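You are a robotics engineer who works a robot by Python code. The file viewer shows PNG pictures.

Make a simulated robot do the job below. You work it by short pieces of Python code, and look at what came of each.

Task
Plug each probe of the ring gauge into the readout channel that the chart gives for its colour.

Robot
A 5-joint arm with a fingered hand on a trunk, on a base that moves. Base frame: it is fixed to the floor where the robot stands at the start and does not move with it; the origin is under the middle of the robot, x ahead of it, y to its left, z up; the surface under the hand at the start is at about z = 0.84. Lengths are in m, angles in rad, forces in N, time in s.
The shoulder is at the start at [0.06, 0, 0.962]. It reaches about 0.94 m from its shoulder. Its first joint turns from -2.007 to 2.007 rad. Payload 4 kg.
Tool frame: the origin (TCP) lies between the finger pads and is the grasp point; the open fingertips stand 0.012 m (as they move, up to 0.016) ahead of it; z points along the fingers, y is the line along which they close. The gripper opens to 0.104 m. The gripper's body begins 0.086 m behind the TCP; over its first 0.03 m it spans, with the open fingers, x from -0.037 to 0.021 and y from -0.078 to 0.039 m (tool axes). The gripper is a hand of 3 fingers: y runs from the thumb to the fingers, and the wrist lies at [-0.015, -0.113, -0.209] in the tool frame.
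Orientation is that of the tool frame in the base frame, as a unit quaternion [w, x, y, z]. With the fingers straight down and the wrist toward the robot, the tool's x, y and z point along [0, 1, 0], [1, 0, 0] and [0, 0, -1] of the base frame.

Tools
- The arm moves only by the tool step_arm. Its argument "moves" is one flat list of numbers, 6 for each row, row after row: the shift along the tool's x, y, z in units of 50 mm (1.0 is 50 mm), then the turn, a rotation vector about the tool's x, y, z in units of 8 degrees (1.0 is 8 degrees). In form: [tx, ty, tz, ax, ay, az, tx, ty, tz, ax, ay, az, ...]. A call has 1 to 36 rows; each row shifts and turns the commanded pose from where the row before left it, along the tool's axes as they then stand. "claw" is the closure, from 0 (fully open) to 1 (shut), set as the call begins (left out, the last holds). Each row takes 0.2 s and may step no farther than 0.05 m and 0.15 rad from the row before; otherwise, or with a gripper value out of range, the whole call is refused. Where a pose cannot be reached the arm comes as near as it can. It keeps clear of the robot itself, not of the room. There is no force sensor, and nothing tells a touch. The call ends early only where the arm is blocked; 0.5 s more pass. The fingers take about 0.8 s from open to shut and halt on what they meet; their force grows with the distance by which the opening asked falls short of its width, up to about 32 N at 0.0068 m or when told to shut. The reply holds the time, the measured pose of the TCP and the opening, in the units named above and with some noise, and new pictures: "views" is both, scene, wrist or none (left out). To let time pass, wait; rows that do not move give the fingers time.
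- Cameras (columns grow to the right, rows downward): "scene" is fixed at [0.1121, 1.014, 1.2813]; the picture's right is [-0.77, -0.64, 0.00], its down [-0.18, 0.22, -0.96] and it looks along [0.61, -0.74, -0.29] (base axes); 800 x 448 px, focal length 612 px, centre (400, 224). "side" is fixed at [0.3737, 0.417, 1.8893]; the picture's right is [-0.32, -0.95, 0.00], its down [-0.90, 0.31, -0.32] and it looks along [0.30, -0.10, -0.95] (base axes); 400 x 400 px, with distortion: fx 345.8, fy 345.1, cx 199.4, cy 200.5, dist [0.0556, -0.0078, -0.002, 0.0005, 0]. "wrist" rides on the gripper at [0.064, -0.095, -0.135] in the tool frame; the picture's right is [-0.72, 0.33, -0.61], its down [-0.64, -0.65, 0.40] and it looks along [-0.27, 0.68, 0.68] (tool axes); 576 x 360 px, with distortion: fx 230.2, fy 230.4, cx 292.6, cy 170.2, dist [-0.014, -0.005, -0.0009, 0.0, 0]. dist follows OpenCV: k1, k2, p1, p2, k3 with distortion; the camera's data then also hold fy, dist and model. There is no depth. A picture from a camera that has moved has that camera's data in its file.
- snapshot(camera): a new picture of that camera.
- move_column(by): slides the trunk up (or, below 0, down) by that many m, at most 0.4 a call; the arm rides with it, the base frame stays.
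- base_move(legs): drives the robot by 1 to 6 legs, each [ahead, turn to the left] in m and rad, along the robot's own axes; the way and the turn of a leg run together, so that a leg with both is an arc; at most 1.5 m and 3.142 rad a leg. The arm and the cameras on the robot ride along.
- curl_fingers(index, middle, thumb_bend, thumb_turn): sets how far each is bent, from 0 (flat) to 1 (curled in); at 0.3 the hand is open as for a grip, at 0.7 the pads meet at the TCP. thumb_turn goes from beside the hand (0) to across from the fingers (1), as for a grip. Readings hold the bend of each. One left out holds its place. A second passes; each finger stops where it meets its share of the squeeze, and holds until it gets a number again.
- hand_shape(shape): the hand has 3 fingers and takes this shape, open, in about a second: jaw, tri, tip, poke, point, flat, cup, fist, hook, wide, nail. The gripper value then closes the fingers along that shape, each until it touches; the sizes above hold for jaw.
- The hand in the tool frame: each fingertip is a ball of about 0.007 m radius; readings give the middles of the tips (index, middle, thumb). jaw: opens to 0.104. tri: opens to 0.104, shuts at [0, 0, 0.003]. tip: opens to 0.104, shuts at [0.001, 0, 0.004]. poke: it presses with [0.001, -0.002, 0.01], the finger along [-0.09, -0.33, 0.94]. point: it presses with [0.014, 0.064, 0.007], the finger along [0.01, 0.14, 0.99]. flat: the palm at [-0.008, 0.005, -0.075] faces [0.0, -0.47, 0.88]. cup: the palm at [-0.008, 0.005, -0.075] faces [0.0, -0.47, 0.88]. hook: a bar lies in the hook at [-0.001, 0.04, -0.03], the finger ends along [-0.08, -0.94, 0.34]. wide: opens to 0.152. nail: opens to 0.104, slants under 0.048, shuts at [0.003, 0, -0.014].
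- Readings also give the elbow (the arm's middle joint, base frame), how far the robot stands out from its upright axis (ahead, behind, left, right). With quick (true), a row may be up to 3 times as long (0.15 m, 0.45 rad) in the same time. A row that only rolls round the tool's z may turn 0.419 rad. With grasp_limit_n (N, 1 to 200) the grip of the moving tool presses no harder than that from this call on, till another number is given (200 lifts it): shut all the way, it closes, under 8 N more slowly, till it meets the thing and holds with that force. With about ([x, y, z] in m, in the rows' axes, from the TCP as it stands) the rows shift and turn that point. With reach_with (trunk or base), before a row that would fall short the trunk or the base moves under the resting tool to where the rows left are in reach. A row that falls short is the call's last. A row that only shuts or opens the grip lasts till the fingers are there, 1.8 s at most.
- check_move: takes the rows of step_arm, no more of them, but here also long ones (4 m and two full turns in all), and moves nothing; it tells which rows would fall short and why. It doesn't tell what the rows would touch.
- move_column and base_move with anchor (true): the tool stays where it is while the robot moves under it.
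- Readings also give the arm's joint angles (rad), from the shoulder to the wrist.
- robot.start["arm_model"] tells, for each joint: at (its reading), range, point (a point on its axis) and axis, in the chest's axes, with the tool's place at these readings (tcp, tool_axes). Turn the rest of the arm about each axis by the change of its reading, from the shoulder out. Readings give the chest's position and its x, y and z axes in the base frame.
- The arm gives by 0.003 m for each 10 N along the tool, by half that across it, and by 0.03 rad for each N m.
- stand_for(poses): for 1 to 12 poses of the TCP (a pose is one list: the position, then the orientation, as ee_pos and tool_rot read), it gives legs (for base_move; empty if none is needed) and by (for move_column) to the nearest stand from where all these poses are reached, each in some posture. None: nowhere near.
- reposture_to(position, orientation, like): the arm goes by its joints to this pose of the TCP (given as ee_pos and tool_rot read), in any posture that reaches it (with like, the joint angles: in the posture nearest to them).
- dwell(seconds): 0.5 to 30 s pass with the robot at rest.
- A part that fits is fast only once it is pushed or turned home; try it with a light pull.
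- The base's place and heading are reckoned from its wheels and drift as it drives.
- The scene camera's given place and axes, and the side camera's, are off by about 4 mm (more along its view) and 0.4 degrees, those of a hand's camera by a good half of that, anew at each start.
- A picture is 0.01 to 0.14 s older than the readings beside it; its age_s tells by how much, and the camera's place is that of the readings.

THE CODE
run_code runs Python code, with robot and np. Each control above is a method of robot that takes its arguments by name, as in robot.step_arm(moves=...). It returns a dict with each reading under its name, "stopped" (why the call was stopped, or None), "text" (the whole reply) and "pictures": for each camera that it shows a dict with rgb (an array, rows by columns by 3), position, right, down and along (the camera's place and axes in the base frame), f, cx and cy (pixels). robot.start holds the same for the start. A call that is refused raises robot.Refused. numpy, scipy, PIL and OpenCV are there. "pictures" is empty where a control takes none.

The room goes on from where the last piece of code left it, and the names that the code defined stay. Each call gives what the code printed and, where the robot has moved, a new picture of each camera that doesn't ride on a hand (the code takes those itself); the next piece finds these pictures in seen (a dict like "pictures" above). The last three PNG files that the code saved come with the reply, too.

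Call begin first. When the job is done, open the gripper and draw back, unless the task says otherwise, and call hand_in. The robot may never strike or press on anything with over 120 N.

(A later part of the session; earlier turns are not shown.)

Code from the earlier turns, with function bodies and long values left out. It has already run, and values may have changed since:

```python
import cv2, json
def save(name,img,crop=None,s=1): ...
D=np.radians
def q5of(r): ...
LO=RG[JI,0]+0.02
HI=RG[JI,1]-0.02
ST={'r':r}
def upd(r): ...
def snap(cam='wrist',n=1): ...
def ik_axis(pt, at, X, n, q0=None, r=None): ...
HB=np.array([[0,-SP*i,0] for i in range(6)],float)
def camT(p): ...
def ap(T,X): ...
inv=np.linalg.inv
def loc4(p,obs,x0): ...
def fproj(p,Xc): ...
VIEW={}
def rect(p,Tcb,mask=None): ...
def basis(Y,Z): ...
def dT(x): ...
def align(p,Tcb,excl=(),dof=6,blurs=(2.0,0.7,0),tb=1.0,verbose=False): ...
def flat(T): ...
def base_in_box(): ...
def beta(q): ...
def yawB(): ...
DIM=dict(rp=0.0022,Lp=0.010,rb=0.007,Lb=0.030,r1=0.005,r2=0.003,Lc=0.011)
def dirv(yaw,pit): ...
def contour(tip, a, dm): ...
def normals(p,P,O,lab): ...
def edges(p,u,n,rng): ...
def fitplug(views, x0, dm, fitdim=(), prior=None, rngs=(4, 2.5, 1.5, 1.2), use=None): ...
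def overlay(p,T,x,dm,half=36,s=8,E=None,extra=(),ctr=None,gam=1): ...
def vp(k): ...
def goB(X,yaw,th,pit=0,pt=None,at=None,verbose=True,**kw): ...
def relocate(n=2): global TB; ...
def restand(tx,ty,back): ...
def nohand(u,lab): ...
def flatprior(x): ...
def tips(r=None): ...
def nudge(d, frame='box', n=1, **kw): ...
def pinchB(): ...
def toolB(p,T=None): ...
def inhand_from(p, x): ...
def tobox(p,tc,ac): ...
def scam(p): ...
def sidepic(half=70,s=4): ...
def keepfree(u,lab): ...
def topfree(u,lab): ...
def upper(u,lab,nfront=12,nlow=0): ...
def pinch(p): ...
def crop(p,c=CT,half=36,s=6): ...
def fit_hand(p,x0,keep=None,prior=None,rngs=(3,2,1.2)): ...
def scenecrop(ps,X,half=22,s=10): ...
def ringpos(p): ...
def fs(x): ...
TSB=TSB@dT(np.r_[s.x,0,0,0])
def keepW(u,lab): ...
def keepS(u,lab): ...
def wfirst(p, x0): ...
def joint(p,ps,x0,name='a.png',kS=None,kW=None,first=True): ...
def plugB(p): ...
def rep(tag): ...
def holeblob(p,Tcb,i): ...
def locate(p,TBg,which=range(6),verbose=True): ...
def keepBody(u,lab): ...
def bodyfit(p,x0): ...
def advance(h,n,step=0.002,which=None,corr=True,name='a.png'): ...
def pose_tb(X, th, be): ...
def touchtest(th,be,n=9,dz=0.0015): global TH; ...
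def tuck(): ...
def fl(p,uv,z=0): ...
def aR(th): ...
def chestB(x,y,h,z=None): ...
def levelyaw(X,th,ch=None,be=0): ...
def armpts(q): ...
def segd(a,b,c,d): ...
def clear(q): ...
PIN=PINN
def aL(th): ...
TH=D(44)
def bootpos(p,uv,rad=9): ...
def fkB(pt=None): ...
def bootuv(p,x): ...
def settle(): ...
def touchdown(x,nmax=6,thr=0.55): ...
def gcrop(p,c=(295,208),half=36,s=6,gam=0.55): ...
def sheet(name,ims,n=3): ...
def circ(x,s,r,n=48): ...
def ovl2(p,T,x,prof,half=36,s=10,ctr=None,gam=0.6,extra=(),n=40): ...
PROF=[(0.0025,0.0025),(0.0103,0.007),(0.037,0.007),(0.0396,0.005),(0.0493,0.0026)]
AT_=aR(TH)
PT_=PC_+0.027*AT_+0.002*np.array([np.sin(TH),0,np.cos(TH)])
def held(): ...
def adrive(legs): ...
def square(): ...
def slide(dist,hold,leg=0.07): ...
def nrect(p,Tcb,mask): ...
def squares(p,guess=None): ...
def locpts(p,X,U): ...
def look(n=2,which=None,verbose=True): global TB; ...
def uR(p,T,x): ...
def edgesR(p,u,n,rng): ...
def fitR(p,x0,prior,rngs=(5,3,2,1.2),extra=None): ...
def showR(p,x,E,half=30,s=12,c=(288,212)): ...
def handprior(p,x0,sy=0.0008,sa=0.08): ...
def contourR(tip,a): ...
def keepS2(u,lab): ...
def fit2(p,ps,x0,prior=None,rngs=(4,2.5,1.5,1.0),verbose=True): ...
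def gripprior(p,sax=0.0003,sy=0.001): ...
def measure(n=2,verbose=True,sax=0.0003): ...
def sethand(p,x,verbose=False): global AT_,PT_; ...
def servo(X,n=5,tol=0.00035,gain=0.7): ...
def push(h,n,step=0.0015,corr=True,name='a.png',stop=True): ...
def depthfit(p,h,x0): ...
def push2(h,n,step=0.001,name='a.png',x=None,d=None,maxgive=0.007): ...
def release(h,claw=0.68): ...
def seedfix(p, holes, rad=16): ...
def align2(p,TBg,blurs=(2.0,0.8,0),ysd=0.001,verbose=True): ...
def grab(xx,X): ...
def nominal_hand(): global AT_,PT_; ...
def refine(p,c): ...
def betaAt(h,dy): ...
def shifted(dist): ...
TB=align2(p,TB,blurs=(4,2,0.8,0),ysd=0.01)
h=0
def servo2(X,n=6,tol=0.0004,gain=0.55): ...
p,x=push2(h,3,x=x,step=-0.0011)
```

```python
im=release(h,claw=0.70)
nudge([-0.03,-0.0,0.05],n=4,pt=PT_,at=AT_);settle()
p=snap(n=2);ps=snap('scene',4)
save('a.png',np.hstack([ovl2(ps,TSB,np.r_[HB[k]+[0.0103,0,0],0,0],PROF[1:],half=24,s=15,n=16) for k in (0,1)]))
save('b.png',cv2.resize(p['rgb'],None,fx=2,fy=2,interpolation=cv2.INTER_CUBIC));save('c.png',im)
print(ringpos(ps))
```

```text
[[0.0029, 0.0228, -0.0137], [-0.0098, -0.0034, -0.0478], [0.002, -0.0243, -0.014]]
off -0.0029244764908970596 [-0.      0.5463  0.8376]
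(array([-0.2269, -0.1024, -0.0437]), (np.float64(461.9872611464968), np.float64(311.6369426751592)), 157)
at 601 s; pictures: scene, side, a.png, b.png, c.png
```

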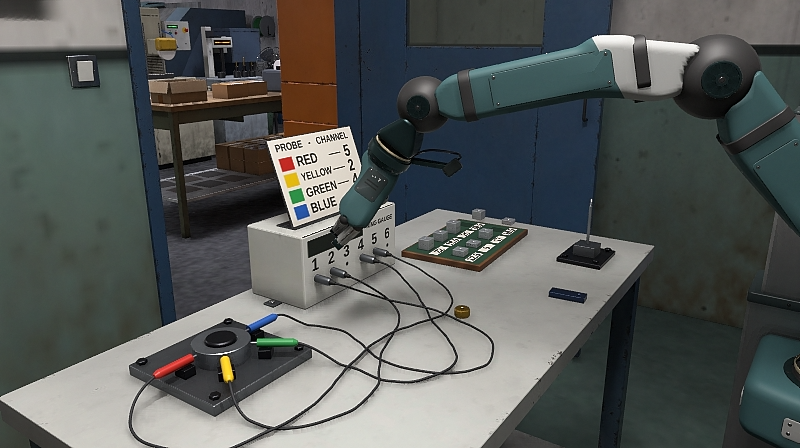

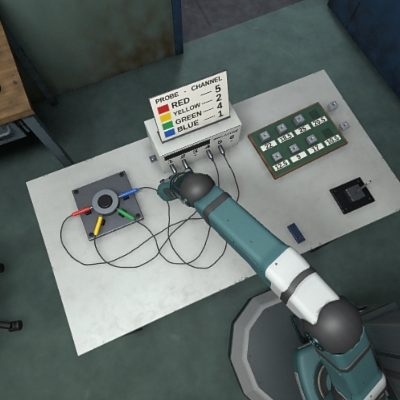

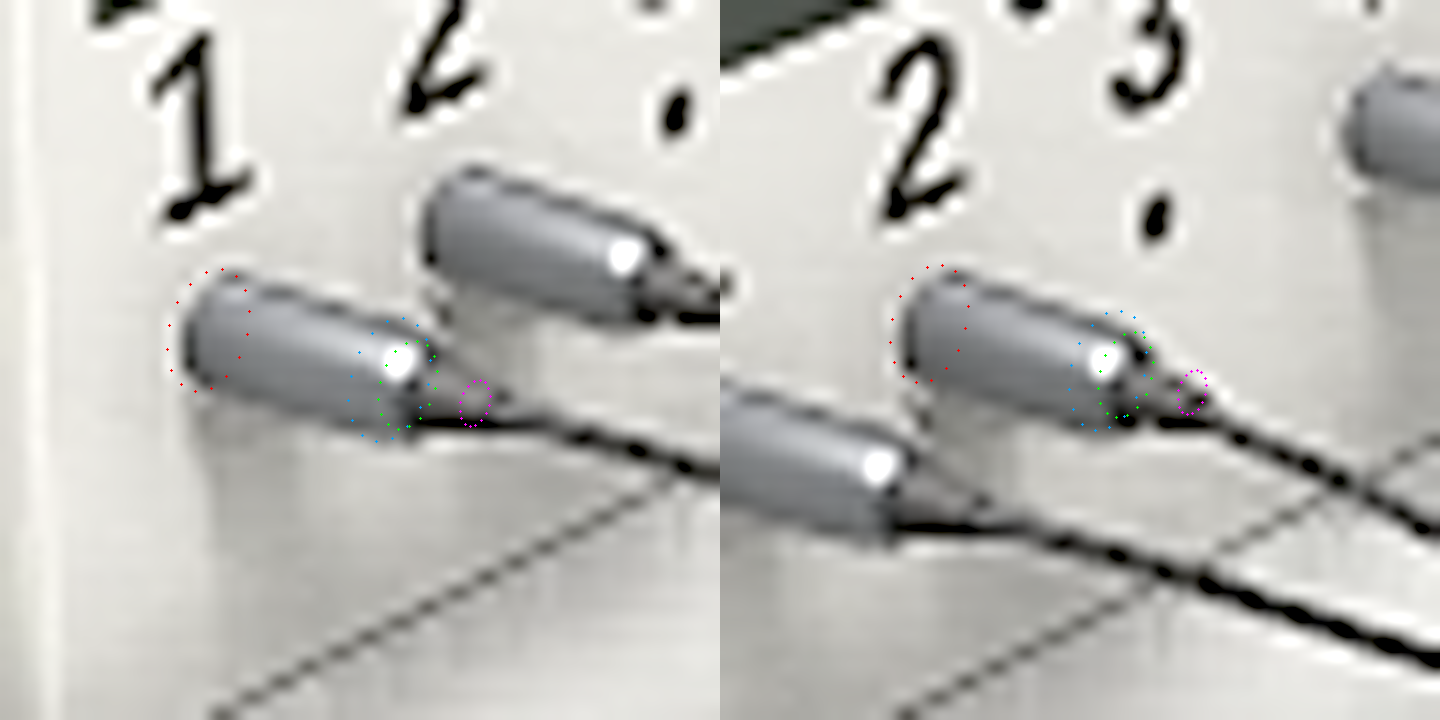

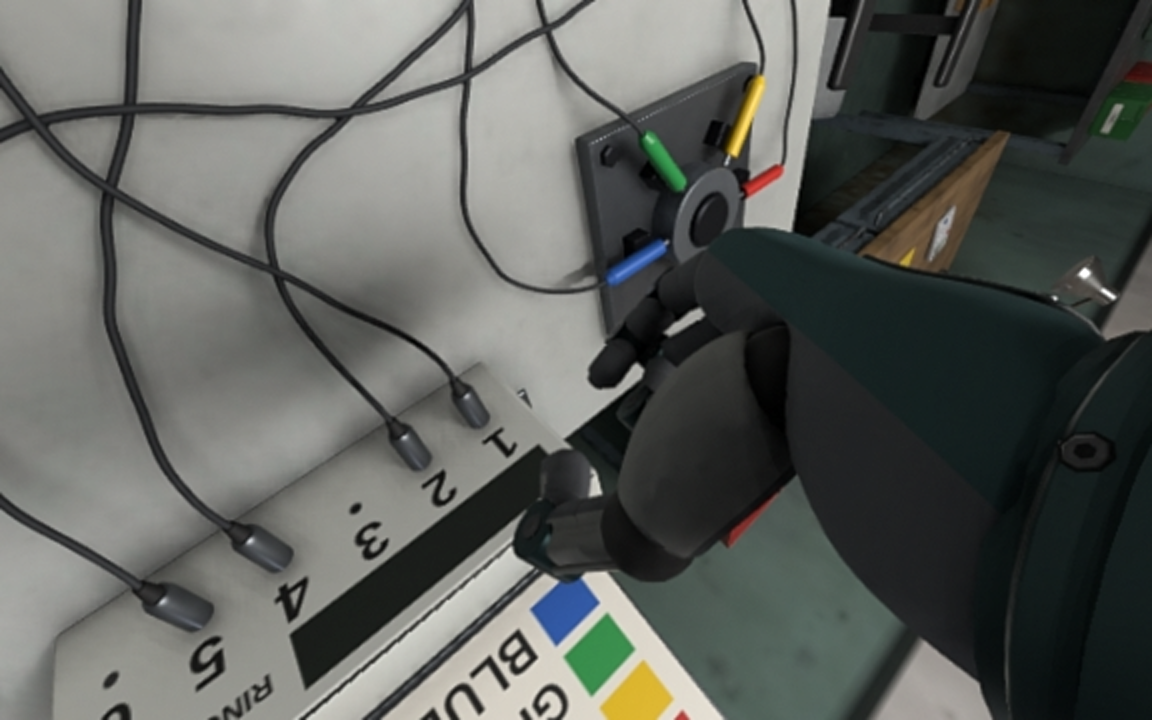

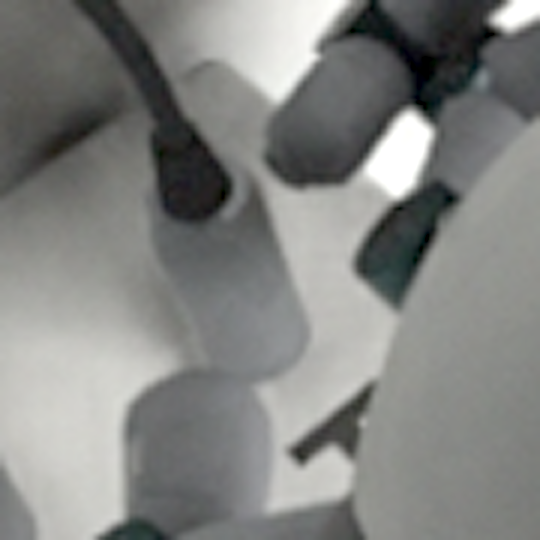

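```python
VIEW['F1']=[p,inv(camT(p))@align2(p,TB)]
for Xw,yw,pt_ in (([-0.07,0.03,0.07],45,0),([-0.07,0.03,0.06],60,0),([-0.06,0.0,0.05],70,-10),([-0.06,-0.03,0.05],55,-15)):
    q,e=ik_axis(PIN,aL(TH),ap(TB,np.array(Xw)),TB[:3,:3]@dirv(D(yw),D(pt_)));print(Xw,yw,'%.4f'%e,q,round(beta(q)),clear(q))
print(LO,HI)
```

```text
align mm [-1.39  1.2   0.31] yaw -0.0064 sg 9.1 n 3879
[-0.07, 0.03, 0.07] 45 0.0000 [ 1.2121  0.5591  1.4129  0.4968 -2.6767] 66 {'rod': np.float64(0.497), 'rodcam': np.float64(0.451), 'cam': array([-0.162, -0.059,  0.175]), 'wrist': array([-0.223,  0.01 ,  0.235])}
[-0.07, 0.03, 0.06] 60 0.0369 [ 1.2197  0.5252  1.5817  0.2237 -2.982 ] 80 {'rod': np.float64(0.484), 'rodcam': np.float64(0.444), 'cam': array([-0.162, -0.062,  0.161]), 'wrist': array([-0.246, -0.002,  0.197])}
[-0.06, 0.0, 0.05] 70 0.2019 [ 1.2609  0.6348  1.2933  0.7    -2.982 ] 66 {'rod': np.float64(0.478), 'rodcam': np.float64(0.455), 'cam': array([-0.123, -0.077,  0.18 ]), 'wrist': array([-0.192, -0.01 ,  0.233])}
[-0.06, -0.03, 0.05] 55 0.0090 [ 1.3066  0.6409  1.2646  0.7737 -2.982 ] 63 {'rod': np.float64(0.463), 'rodcam': np.float64(0.434), 'cam': array([-0.119, -0.106,  0.184]), 'wrist': array([-0.182, -0.035,  0.24 ])}
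[-1.9348 -0.2942  0.0549 -1.9871 -2.982 ] [1.9348 2.6853 2.5456 1.9871 2.982 ]
at 601 s; pictures: none, as the robot has not moved
```

```python
goB([-0.075,0.05,0.07],D(45),TH,pit=D(-18),step=0.015,astep=0.06);settle();print(clear(q5of(ST['r'])))
p=snap(n=4);ps=snap('scene',4);TB=align2(p,TB,blurs=(4,2,0.8,0),ysd=0.01);VIEW['F2']=[p,inv(camT(p))@TB]
ims=[]
for k in (0,1,3,4):
    x0=np.r_[HB[k]+[0.0103,0,0],0,0]
    kp=lambda u,lab:(lab!=0)&(lab!=3)&(u[:,0]>3)&(u[:,1]>3)
    kw=lambda u,lab:nohand(u,lab)&(lab!=0)
    xx,sd,e,E=fitplug([(*VIEW['F2'],kw),(*VIEW['F1'],kw),(ps,TSB,kp)],x0,DIM,rngs=(2.5,1.5,1.2))
    print(k+1,'tip',np.round((xx[:3]-HB[k])*1e3,1),'deg',np.round(np.degrees(xx[3:]),1),'sd',np.round(sd[:3]*1e3,2),round(e,2))
    ims.append(ovl2(*VIEW['F2'],x0,PROF[1:],half=36,s=5,n=12))
save('a.png',np.hstack(ims))
save('b.png',cv2.resize(gcrop(p,(288,180),180,1,0.7) if False else p['rgb'],None,fx=2.5,fy=2.5,interpolation=cv2.INTER_CUBIC))
```

```text
at [-0.0741  0.0483  0.0727] beta 51.4 q [ 1.183  0.794  0.881  1.154 -2.611]
{'rod': np.float64(0.49), 'rodcam': np.float64(0.508), 'cam': array([-0.124, -0.027,  0.211]), 'wrist': array([-0.16 ,  0.049,  0.282])}
align mm [1.29 0.23 1.8 ] yaw -0.0149 sg 8.3 n 2371
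1 tip [9.1 0.  0.6] deg [3.3 3.2] sd [0.14 0.14 0.34] 0.1
2 tip [ 9.5 -0.2  0. ] deg [0.2 2.3] sd [0.17 0.14 0.49] 0.23
4 tip [ 9.7 -0.5 -0.3] deg [0.6 1. ] sd [0.21 0.26 0.53] 0.26
5 tip [ 9.4 -0.3  0.2] deg [-1.3  0.9] sd [0.33 0.37 0.52] 0.16
at 605 s; pictures: scene, side, a.png, b.png
```

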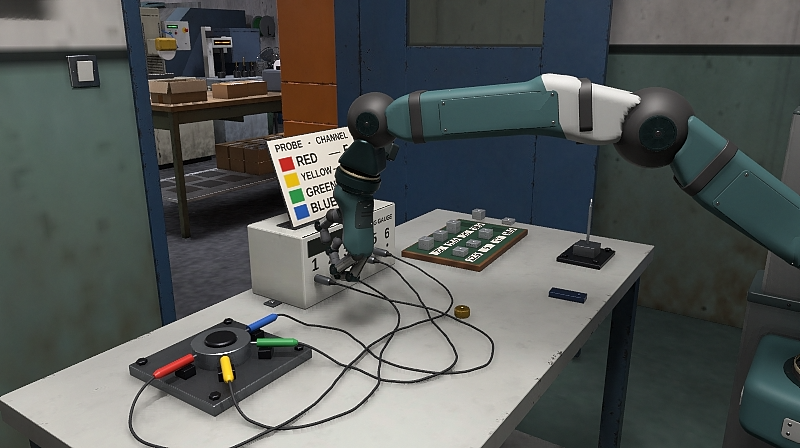

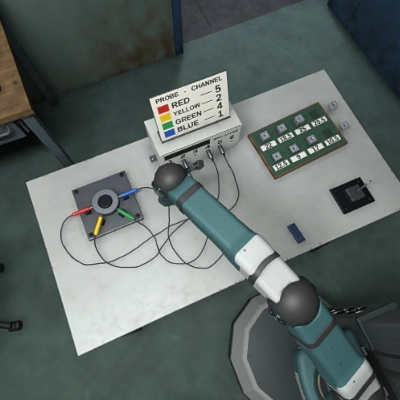

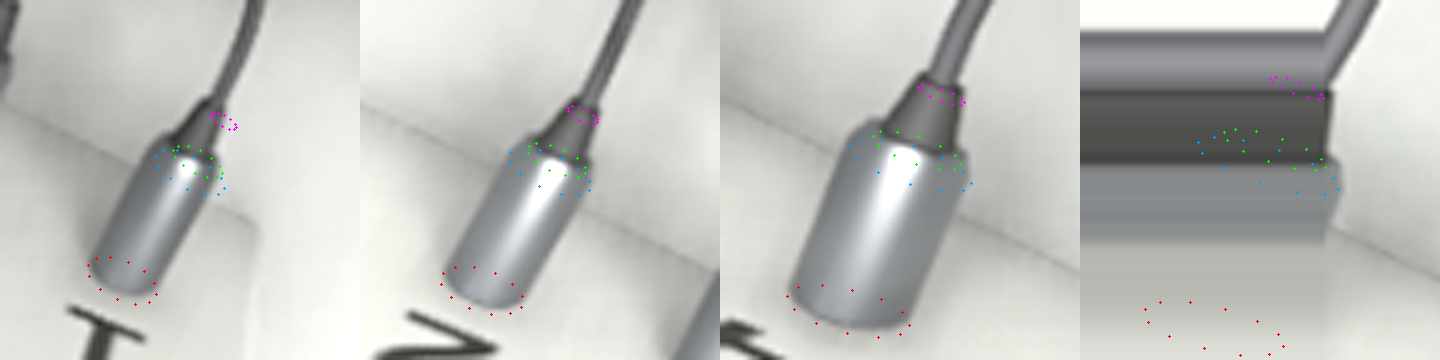

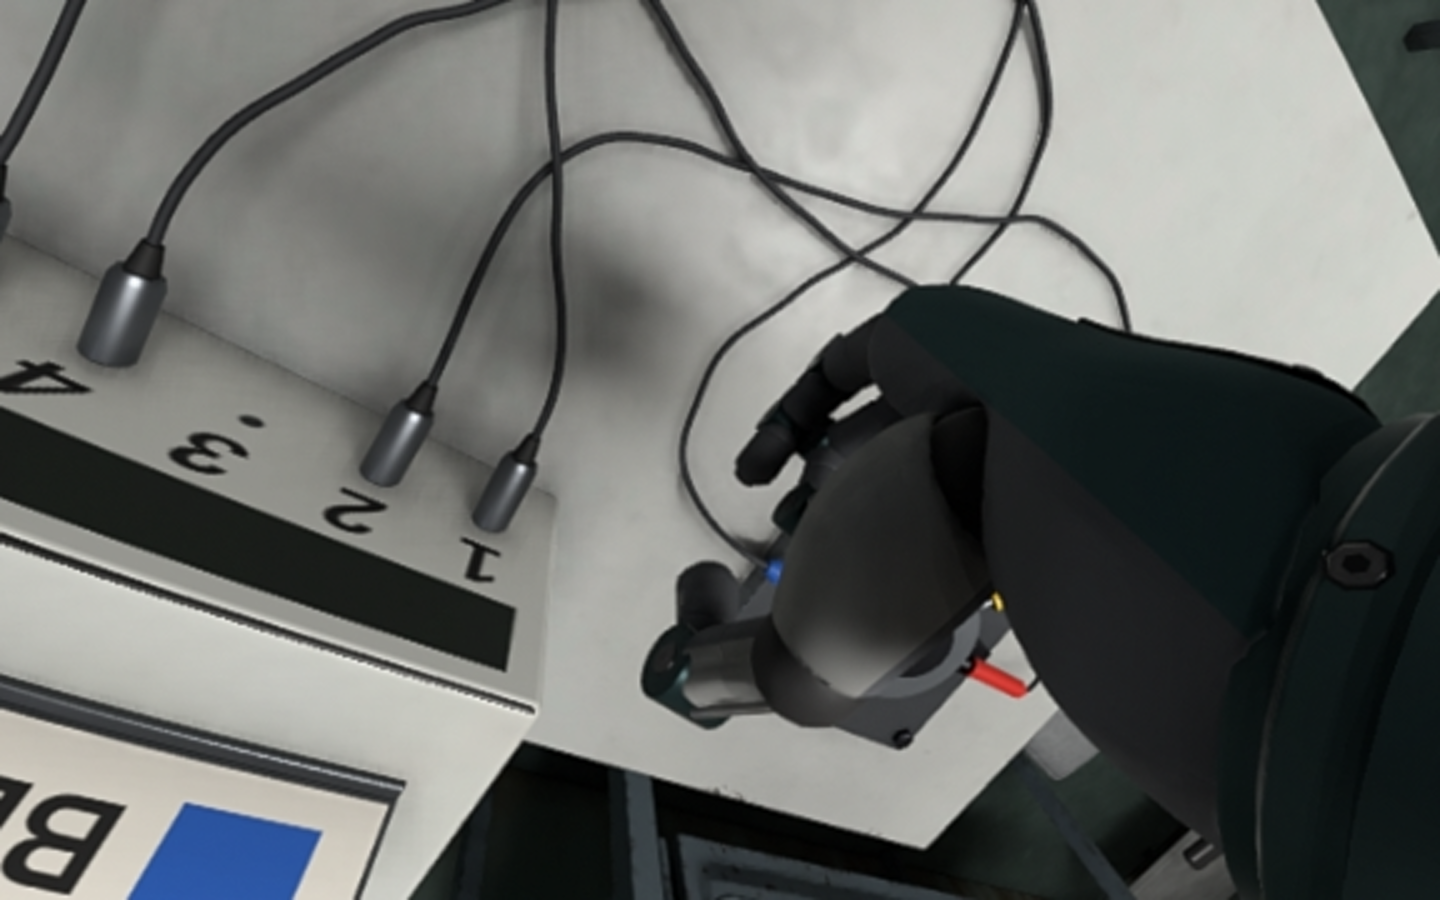

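```python
PT_=np.array([-0.0158,-0.0040,0.0069]);AT_=np.array([-0.735,0.0,0.678]);AT_/=np.linalg.norm(AT_)
upv=np.array([0,0.56,0.83]);tipB=HB[0]+[0.0095,0,0]
goB([-0.04,0.02,0.06],0,TH,pt=PT_,at=AT_,step=0.012,astep=0.06,claw=0.68);settle();look(1)
goB(tipB+upv*0.022+[-0.008,0,0],0,TH,pt=PT_,at=AT_,step=0.008,astep=0.04);settle();p=look(2)
print(ap(toolB(p),PT_)*1e3,ST['r']['fingertips'])
im1=gcrop(p,half=45,s=6)
d=tipB+upv*0.008+[-0.003,0,0]-ap(toolB(p),PT_);nudge(d,n=3,pt=PT_,at=AT_);settle();p=look(2);print(ap(toolB(p),PT_)*1e3)
save('a.png',np.hstack([im1,gcrop(p,half=45,s=6)]))
```

```text
at [-0.0409  0.0178  0.0599] beta 33.3 q [ 1.22   0.67   1.176  0.689 -1.693]
align mm [-3.4  -0.65 -1.29] yaw 0.0018 sg 5.8 n 2328
at [0.0015 0.0119 0.0171] beta 34.5 q [ 1.244  0.833  1.018  0.691 -1.721]
align mm [0.23 0.66 0.27] yaw -0.0006 sg 7.5 n 1791
[ 0.9925 10.1406 16.1402] [[0.0029, 0.0228, -0.0137], [-0.0098, -0.0034, -0.0478], [0.0015, -0.0246, -0.0148]]
align mm [ 0.24 -0.25 -0.17] yaw -0.0001 sg 10.2 n 1726
[6.6157 4.9611 6.9412]
at 613 s; pictures: scene, side, a.png
```

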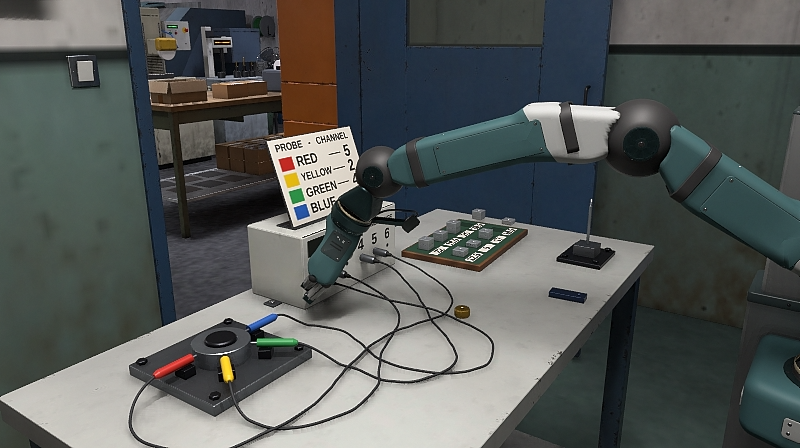

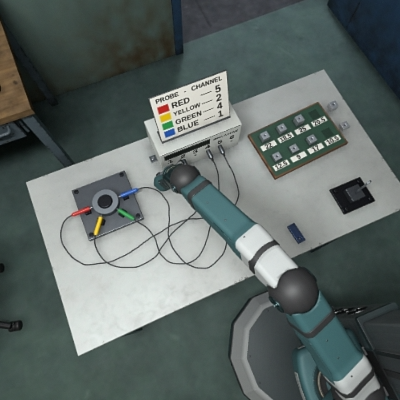

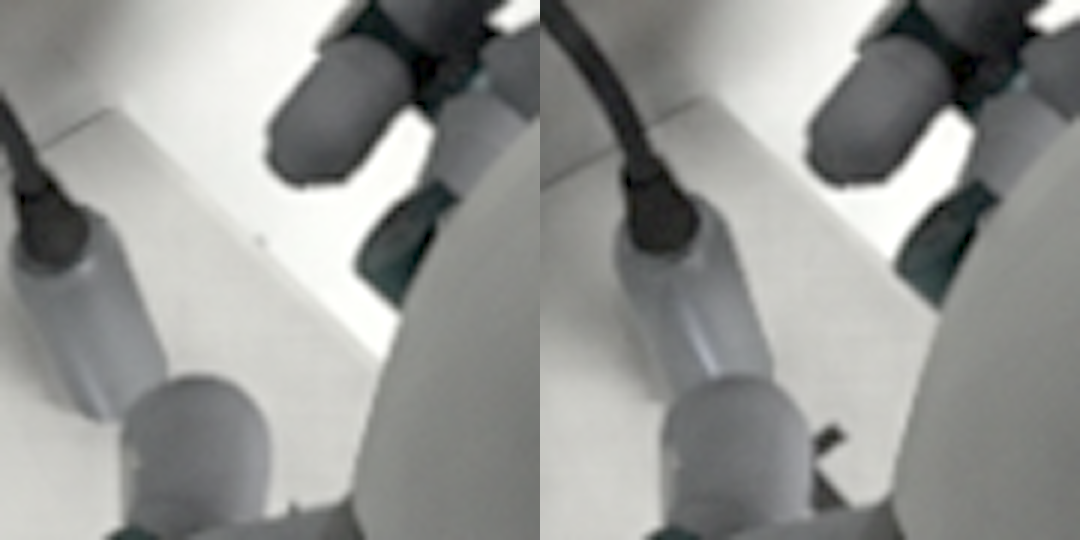

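```python
tgt=tipB+[0,-0.0011,-0.0012]
for i in range(4):
    d=tgt-ap(toolB(p),PT_)
    if i and np.abs(d).max()<0.0007: break
    nudge(d*(1 if i==0 else 0.7),n=2 if i==0 else 1,pt=PT_,at=AT_);settle();p=look(2,verbose=False)
    print(ap(toolB(p),PT_)*1e3,bootpos(p,(282,199)))
x,im=depthfit(p,0,np.r_[tipB,D(3),D(3)]);print(x[:3]*1e3,np.degrees(x[3:]))
T=toolB(p);print('grip pt in tool',ap(inv(T),tipB-0.027*dirv(x[3],x[4])),ST['r']['fingertips'])
save('a.png',np.hstack([gcrop(p,half=45,s=8),im]))
```

```text
[ 9.1047 -0.8033  0.2633] [280.9486 196.3047]
[ 9.4698 -0.7157 -1.4449] [282.2705 197.5193]
[ 9.7868 -0.0406 -0.0244] [3.3605 3.5776]
grip pt in tool [ 0.0044 -0.0046 -0.0108] [[0.0029, 0.0228, -0.0137], [-0.0098, -0.0034, -0.0478], [0.0015, -0.0246, -0.0148]]
at 616 s; pictures: scene, side, a.png
```

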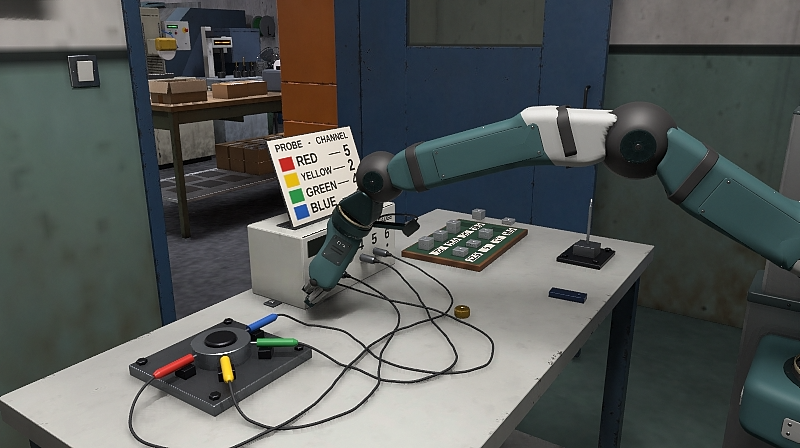

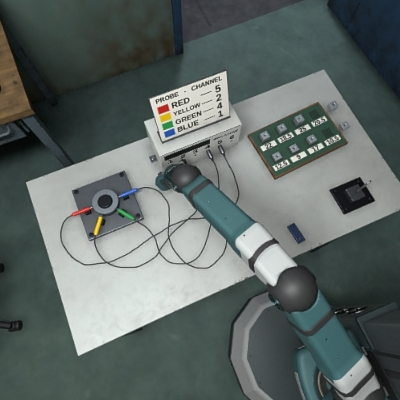

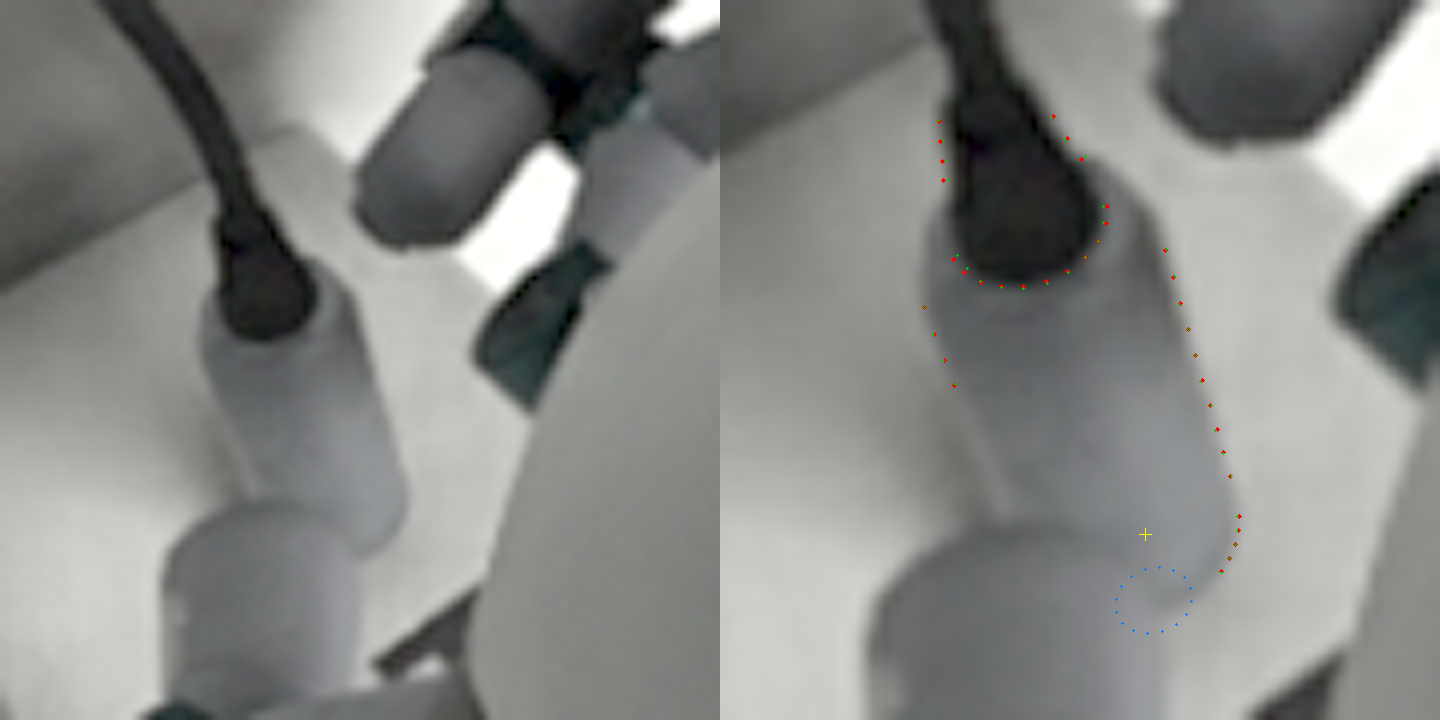

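```python
nudge(-upv*0.0016,pt=PT_,at=AT_);settle();p=look(2,verbose=False);print(ap(toolB(p),PT_)*1e3,bootpos(p,(284,199)))
ims=[]
for F in (5,12):
    upd(robot.step_arm(moves=[0]*6,claw=1.0,grasp_limit_n=F));r=upd(robot.dwell(seconds=1.2))
    p=look(2,verbose=False);x,im=depthfit(p,0,x);ims.append(im)
    print(F,r['fingertips'],r['gripper_width'],np.round(x[:3]*1e3,1),np.round(np.degrees(x[3:]),1),np.round(ap(toolB(p),PT_)*1e3,1),bootpos(p,(284,199)))
save('a.png',np.hstack(ims))
```

```text
[10.1292 -2.0893 -2.8076] [284.8834 197.6608]
5 [[0.0039, 0.0114, -0.0135], [-0.0089, -0.0009, -0.0571], [0.0029, -0.0136, -0.0151]] 0.0084 [10.4 -0.2 -0.1] [2.  4.8] [10.1 -1.9 -2.5] [284.9703 196.303 ]
12 [[0.0034, 0.0097, -0.0135], [-0.0094, -0.0028, -0.0578], [0.0029, -0.0136, -0.0151]] 0.0071 [10.5 -0.1 -0.1] [1.8 5.5] [ 9.5 -1.6 -2.6] [284.7463 196.4489]
at 621 s; pictures: scene, side, a.png
```

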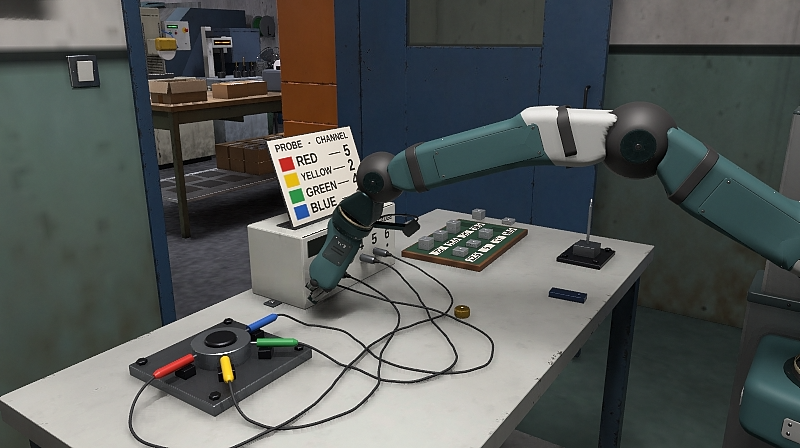

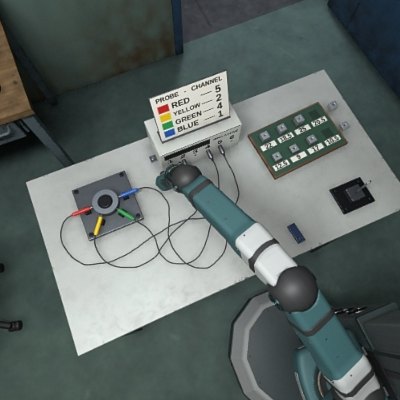

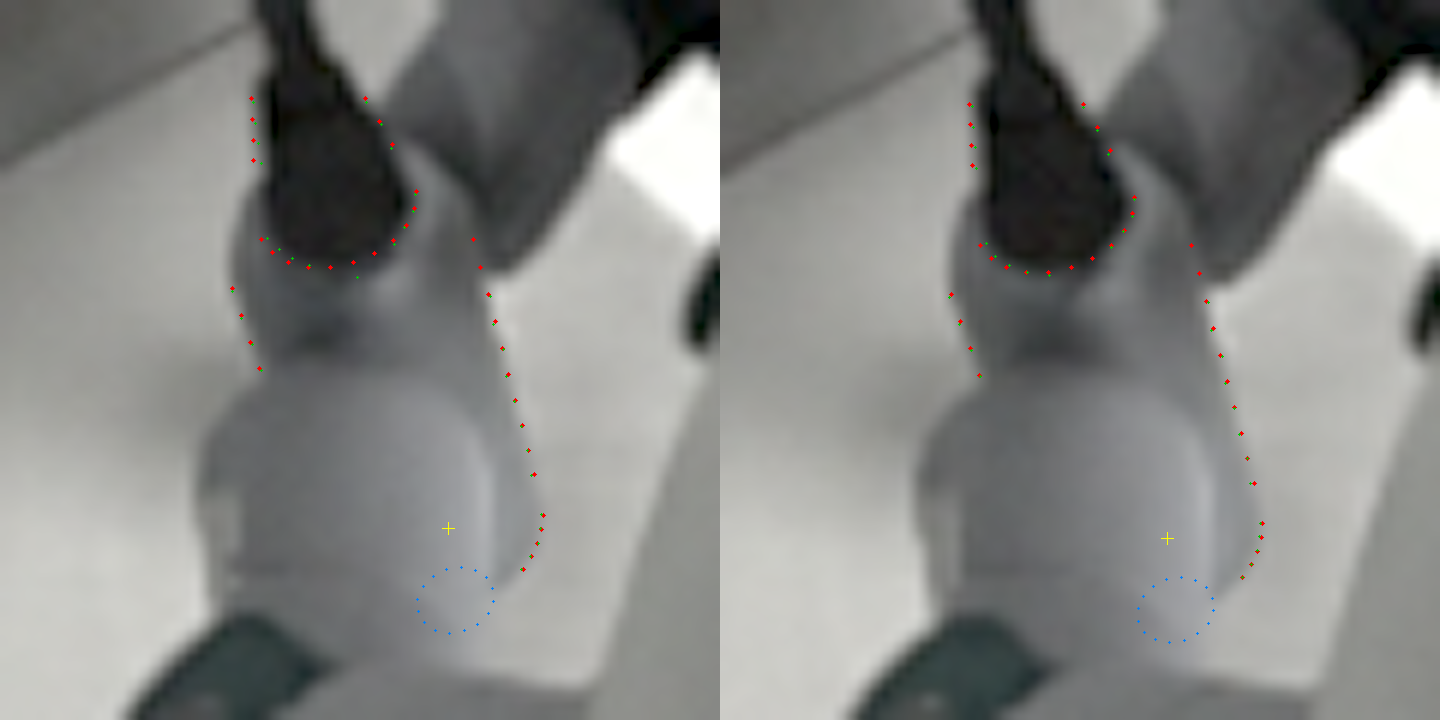

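```python
upd(robot.step_arm(moves=[0]*6,claw=1.0,grasp_limit_n=16));upd(robot.dwell(seconds=1.0))
p=look(2,verbose=False);x,im=depthfit(p,0,x);sethand(p,x,True)
for i in range(4):
    d=np.array([0.0008,np.clip(0.4*0.027*x[3],-0.0005,0.0005),np.clip(0.4*0.027*x[4],-0.0007,0.0007)])
    p,x=push2(0,1,x=x,d=d,maxgive=0.004)
```

```text
in hand [-0.0201 -0.0039  0.0053] [-0.8035 -0.0463  0.5934]
hand [10.3 -0.  -0. ] fk [10.7  0.4  0.2] depth [10.1 -0.  -0. ] [1.6 6.1] boot [286.2 196.8] [0.0026, 0.0099, -0.0121] [0.0015, -0.0145, -0.0157]
hand [11.2  0.4 -0.1] fk [11.7  0.7 -0.2] depth [10. -0. -0.] [1.1 5.7] boot [286.2 195.9] [0.0029, 0.0108, -0.0128] [0.0031, -0.0147, -0.015]
hand [11.2  0.4 -0.1] fk [11.7  0.7 -0.2] depth [10.2 -0.  -0. ] [1.1 5.8] boot [286.2 195.8] [0.0029, 0.0108, -0.0128] [0.0031, -0.0147, -0.015]
hand [11.2  0.7  0.3] fk [11.5  2.2  1.2] depth [10.3 -0.   0. ] [0.4 5.9] boot [286.1 195.6] [0.0029, 0.0108, -0.0128] [0.0031, -0.0147, -0.015]
hand [11.2  0.7  0.3] fk [11.5  2.2  1.2] depth [10.2 -0.  -0. ] [0.7 5.4] boot [286.1 195.7] [0.0029, 0.0108, -0.0128] [0.0031, -0.0147, -0.015]
hand [11.1  1.   0.5] fk [11.2  2.3  0.4] depth [ 9.8 -0.   0. ] [0.3 4.7] boot [286.2 195.6] [0.0029, 0.0108, -0.0128] [0.0031, -0.0147, -0.015]
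hand [11.1  1.   0.5] fk [11.2  2.3  0.4] depth [9.9 0.  0. ] [0.3 4.8] boot [286.2 195.6] [0.0029, 0.0108, -0.0128] [0.0031, -0.0147, -0.015]
hand [10.8  1.7  1.6] fk [12.1  1.8  1.3] depth [10.1  0.   0. ] [-1.3  3.4] boot [286.8 195.7] [0.0028, 0.0108, -0.013] [0.0031, -0.0147, -0.015]
at 627 s; pictures: scene, side, a.png
```

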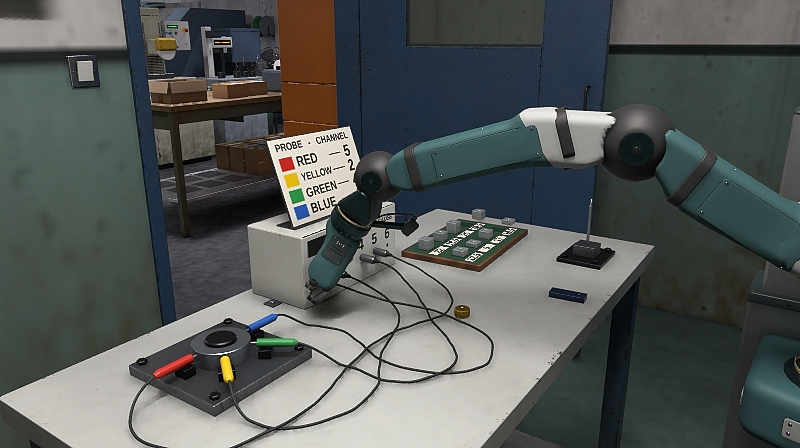

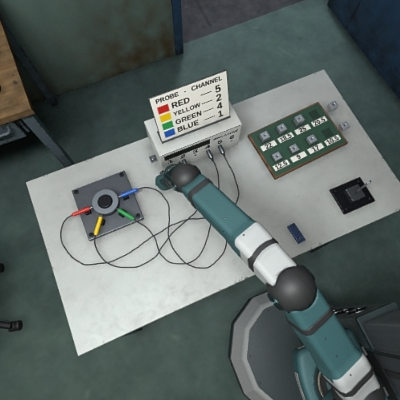

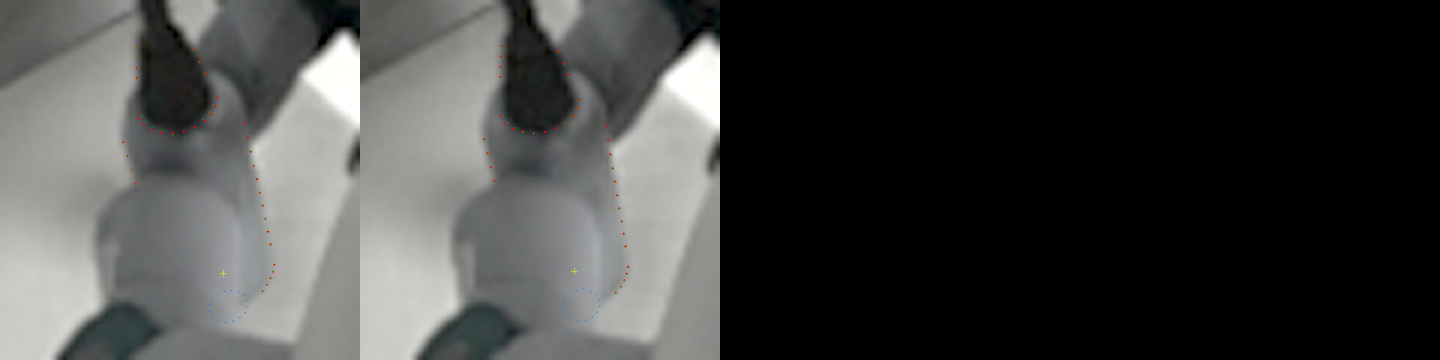

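```python
for i in range(3):
    d=np.array([0.0011,np.clip(0.5*0.027*x[3],-0.0005,0.0005),np.clip(0.35*0.027*x[4],-0.0006,0.0006)])
    p,x=push2(0,1,x=x,d=d,maxgive=0.004)
```

```text
hand [10.6  1.7  1.7] fk [11.9  1.8  1.4] depth [10.2  0.   0. ] [-1.4  3.4] boot [286.8 195.7] [0.0028, 0.0108, -0.013] [0.0031, -0.0147, -0.015]
hand [10.8  1.7  1.7] fk [11.9  1.9  1.1] depth [10.   0.1  0.1] [-1.   3.1] boot [286.7 196.1] [0.0028, 0.0108, -0.013] [0.0031, -0.0147, -0.015]
hand [10.8  1.7  1.7] fk [12.   1.9  1.1] depth [10.1  0.1  0.1] [-1.1  3.2] boot [286.7 196.1] [0.0028, 0.0108, -0.013] [0.0031, -0.0147, -0.015]
hand [11.1  1.6  2.6] fk [12.7  2.2  1.6] depth [10.   0.1  0.1] [-0.8  1.1] boot [286.9 195.9] [0.0028, 0.0108, -0.013] [0.0031, -0.0147, -0.015]
hand [11.2  1.6  2.6] fk [12.8  2.2  1.5] depth [10.2  0.   0.1] [-0.9  1.2] boot [286.9 196. ] [0.0028, 0.0108, -0.013] [0.0031, -0.0147, -0.015]
hand [11.4  1.6  2.5] fk [13.   2.2  2.1] depth [10.2  0.   0.1] [-0.9  1.2] boot [286.9 195.9] [0.0028, 0.0108, -0.013] [0.0031, -0.0147, -0.015]
at 630 s; pictures: scene, side, a.png
```

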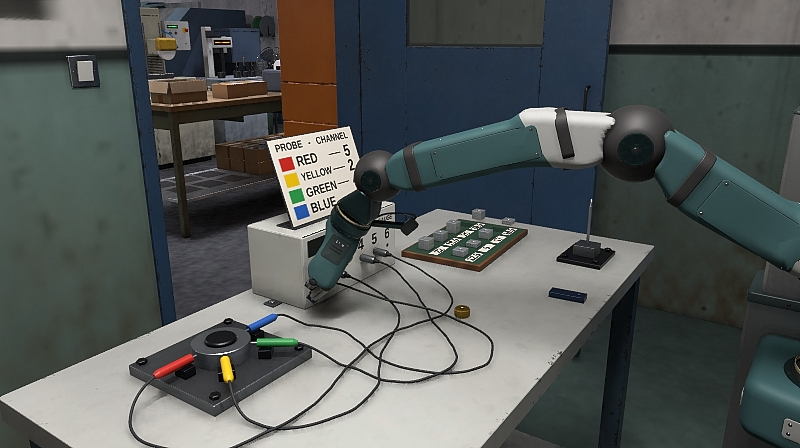

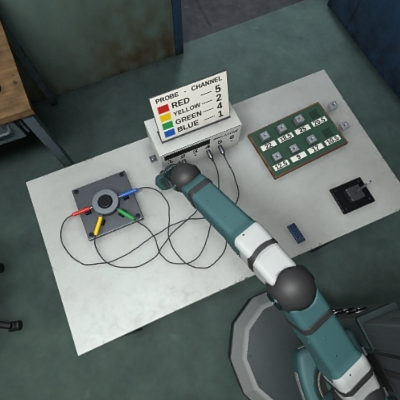

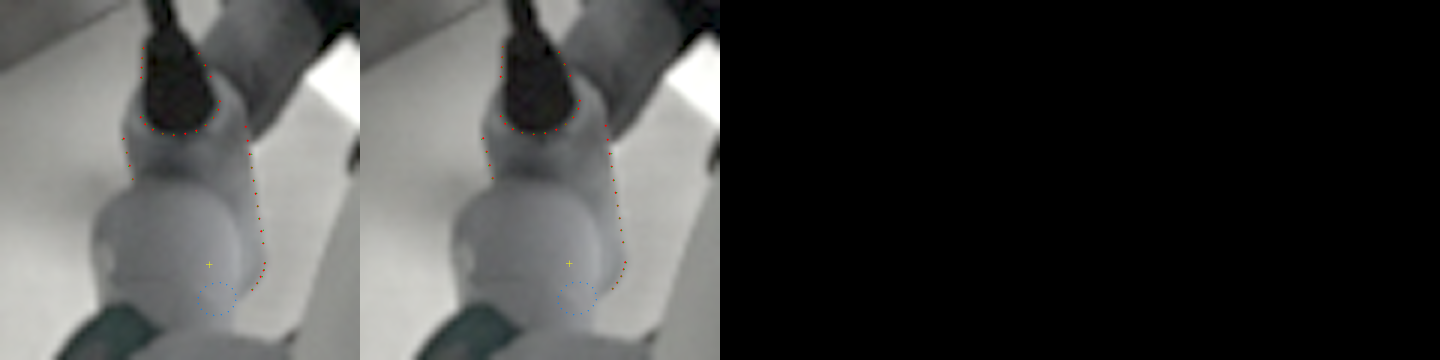

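```python
p,x=push2(0,2,x=x,step=0.001,maxgive=0.004)
print('pull')
p,x=push2(0,4,x=x,step=-0.002)
```

```text
hand [11.5  1.6  2.5] fk [13.1  2.1  2.1] depth [10.4  0.   0. ] [-0.9  1.3] boot [286.9 195.9] [0.0028, 0.0108, -0.013] [0.0031, -0.0147, -0.015]
hand [12.4  1.3  2.2] fk [13.2  1.8  3.2] depth [10.2 -0.   0. ] [-0.6  0.9] boot [287.2 195.6] [0.003, 0.0101, -0.014] [0.0031, -0.0147, -0.015]
hand [13.7  1.2  1.7] fk [14.7  1.3  2.8] depth [10.5 -0.1 -0. ] [-0.5  1.1] boot [287.4 195.1] [0.003, 0.0101, -0.014] [0.004, -0.0141, -0.0145]
pull
hand [13.7  1.2  1.7] fk [14.7  1.3  2.8] depth [10.4 -0.  -0. ] [-0.4  0.9] boot [287.4 195.1] [0.003, 0.0101, -0.014] [0.004, -0.0141, -0.0145]
hand [13.6  1.2  1.8] fk [14.5  1.4  2.5] depth [10.4 -0.  -0. ] [-0.3  0.9] boot [287.4 195.1] [0.0037, 0.0103, -0.013] [0.0027, -0.0138, -0.0154]
hand [12.5  0.8  2.3] fk [15.3  1.3  3.2] depth [10.5  0.   0. ] [0. 1.] boot [287.1 195.6] [0.0037, 0.0103, -0.013] [0.0027, -0.0138, -0.0154]
hand [10.9  0.2  2.7] fk [13.8  2.1  3. ] depth [10.   0.1  0.1] [0.6 0.9] boot [287.1 196.4] [0.0037, 0.0103, -0.013] [0.002, -0.0143, -0.015]
hand [12.2 -0.2  1.9] fk [14.3  0.3  3.3] depth [10.1 -0.1 -0. ] [ 1.9 -0.1] boot [287.7 197. ] [0.0037, 0.0103, -0.013] [0.0009, -0.0139, -0.015]
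at 635 s; pictures: scene, side, a.png
```

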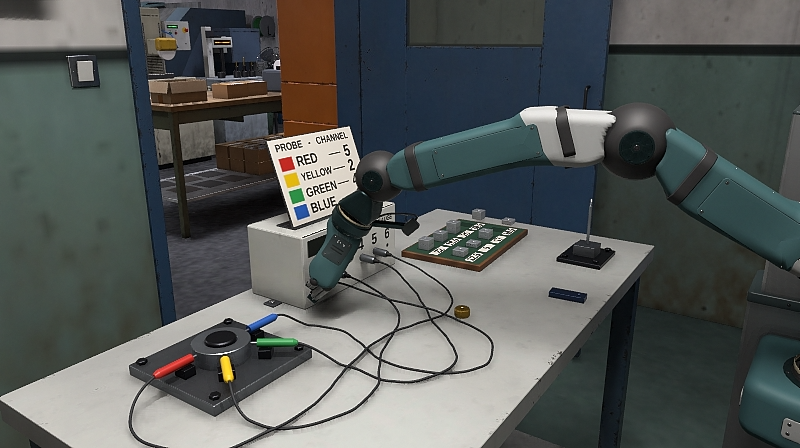

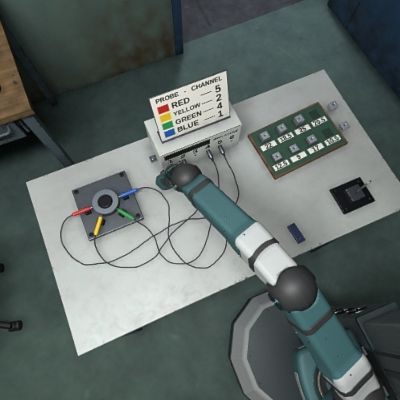

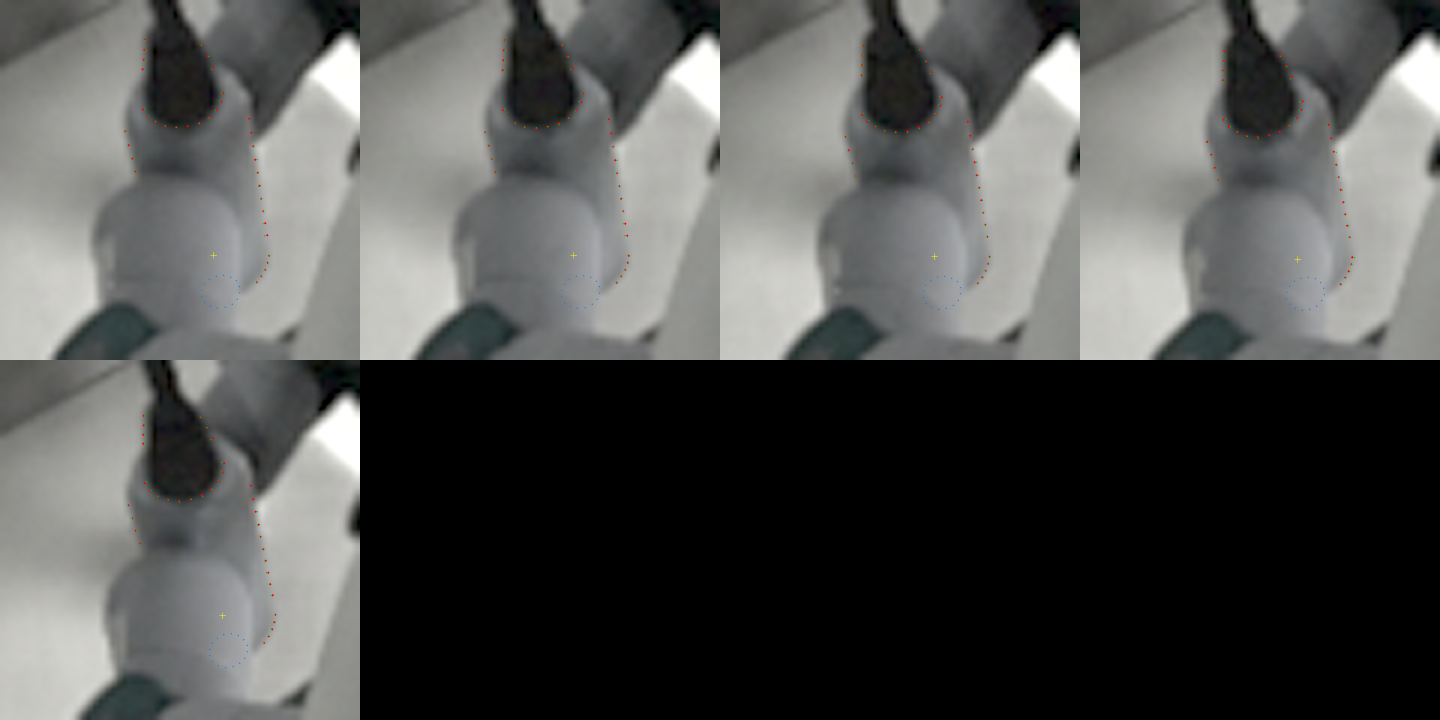

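```python
p,x=push2(0,3,x=x,d=np.array([-0.0014,0.0001,0]))
```

```text
hand [12.2 -0.2  1.9] fk [14.3  0.3  3.3] depth [10.1 -0.1 -0. ] [1.9 0. ] boot [287.6 196.9] [0.0037, 0.0103, -0.013] [0.0009, -0.0139, -0.015]
hand [10.6 -0.3  2.7] fk [11.8  0.4  2.7] depth [10.  0.  0.] [ 1.6 -0.7] boot [288.1 197.6] [0.0037, 0.0103, -0.013] [0.0009, -0.0139, -0.015]
hand [10.  -0.2  2.8] fk [10.9  1.   3.1] depth [9.7 0.  0. ] [ 1.2 -1.7] boot [289.1 198.7] [0.0037, 0.0103, -0.013] [0.0011, -0.0138, -0.0134]
hand [ 8.3 -0.1  2.5] fk [9.8 1.  2.3] depth [9.7 0.  0. ] [ 0.7 -1.8] boot [290.2 200.2] [0.0037, 0.0103, -0.013] [0.0008, -0.0144, -0.0145]
at 638 s; pictures: scene, side, a.png
```

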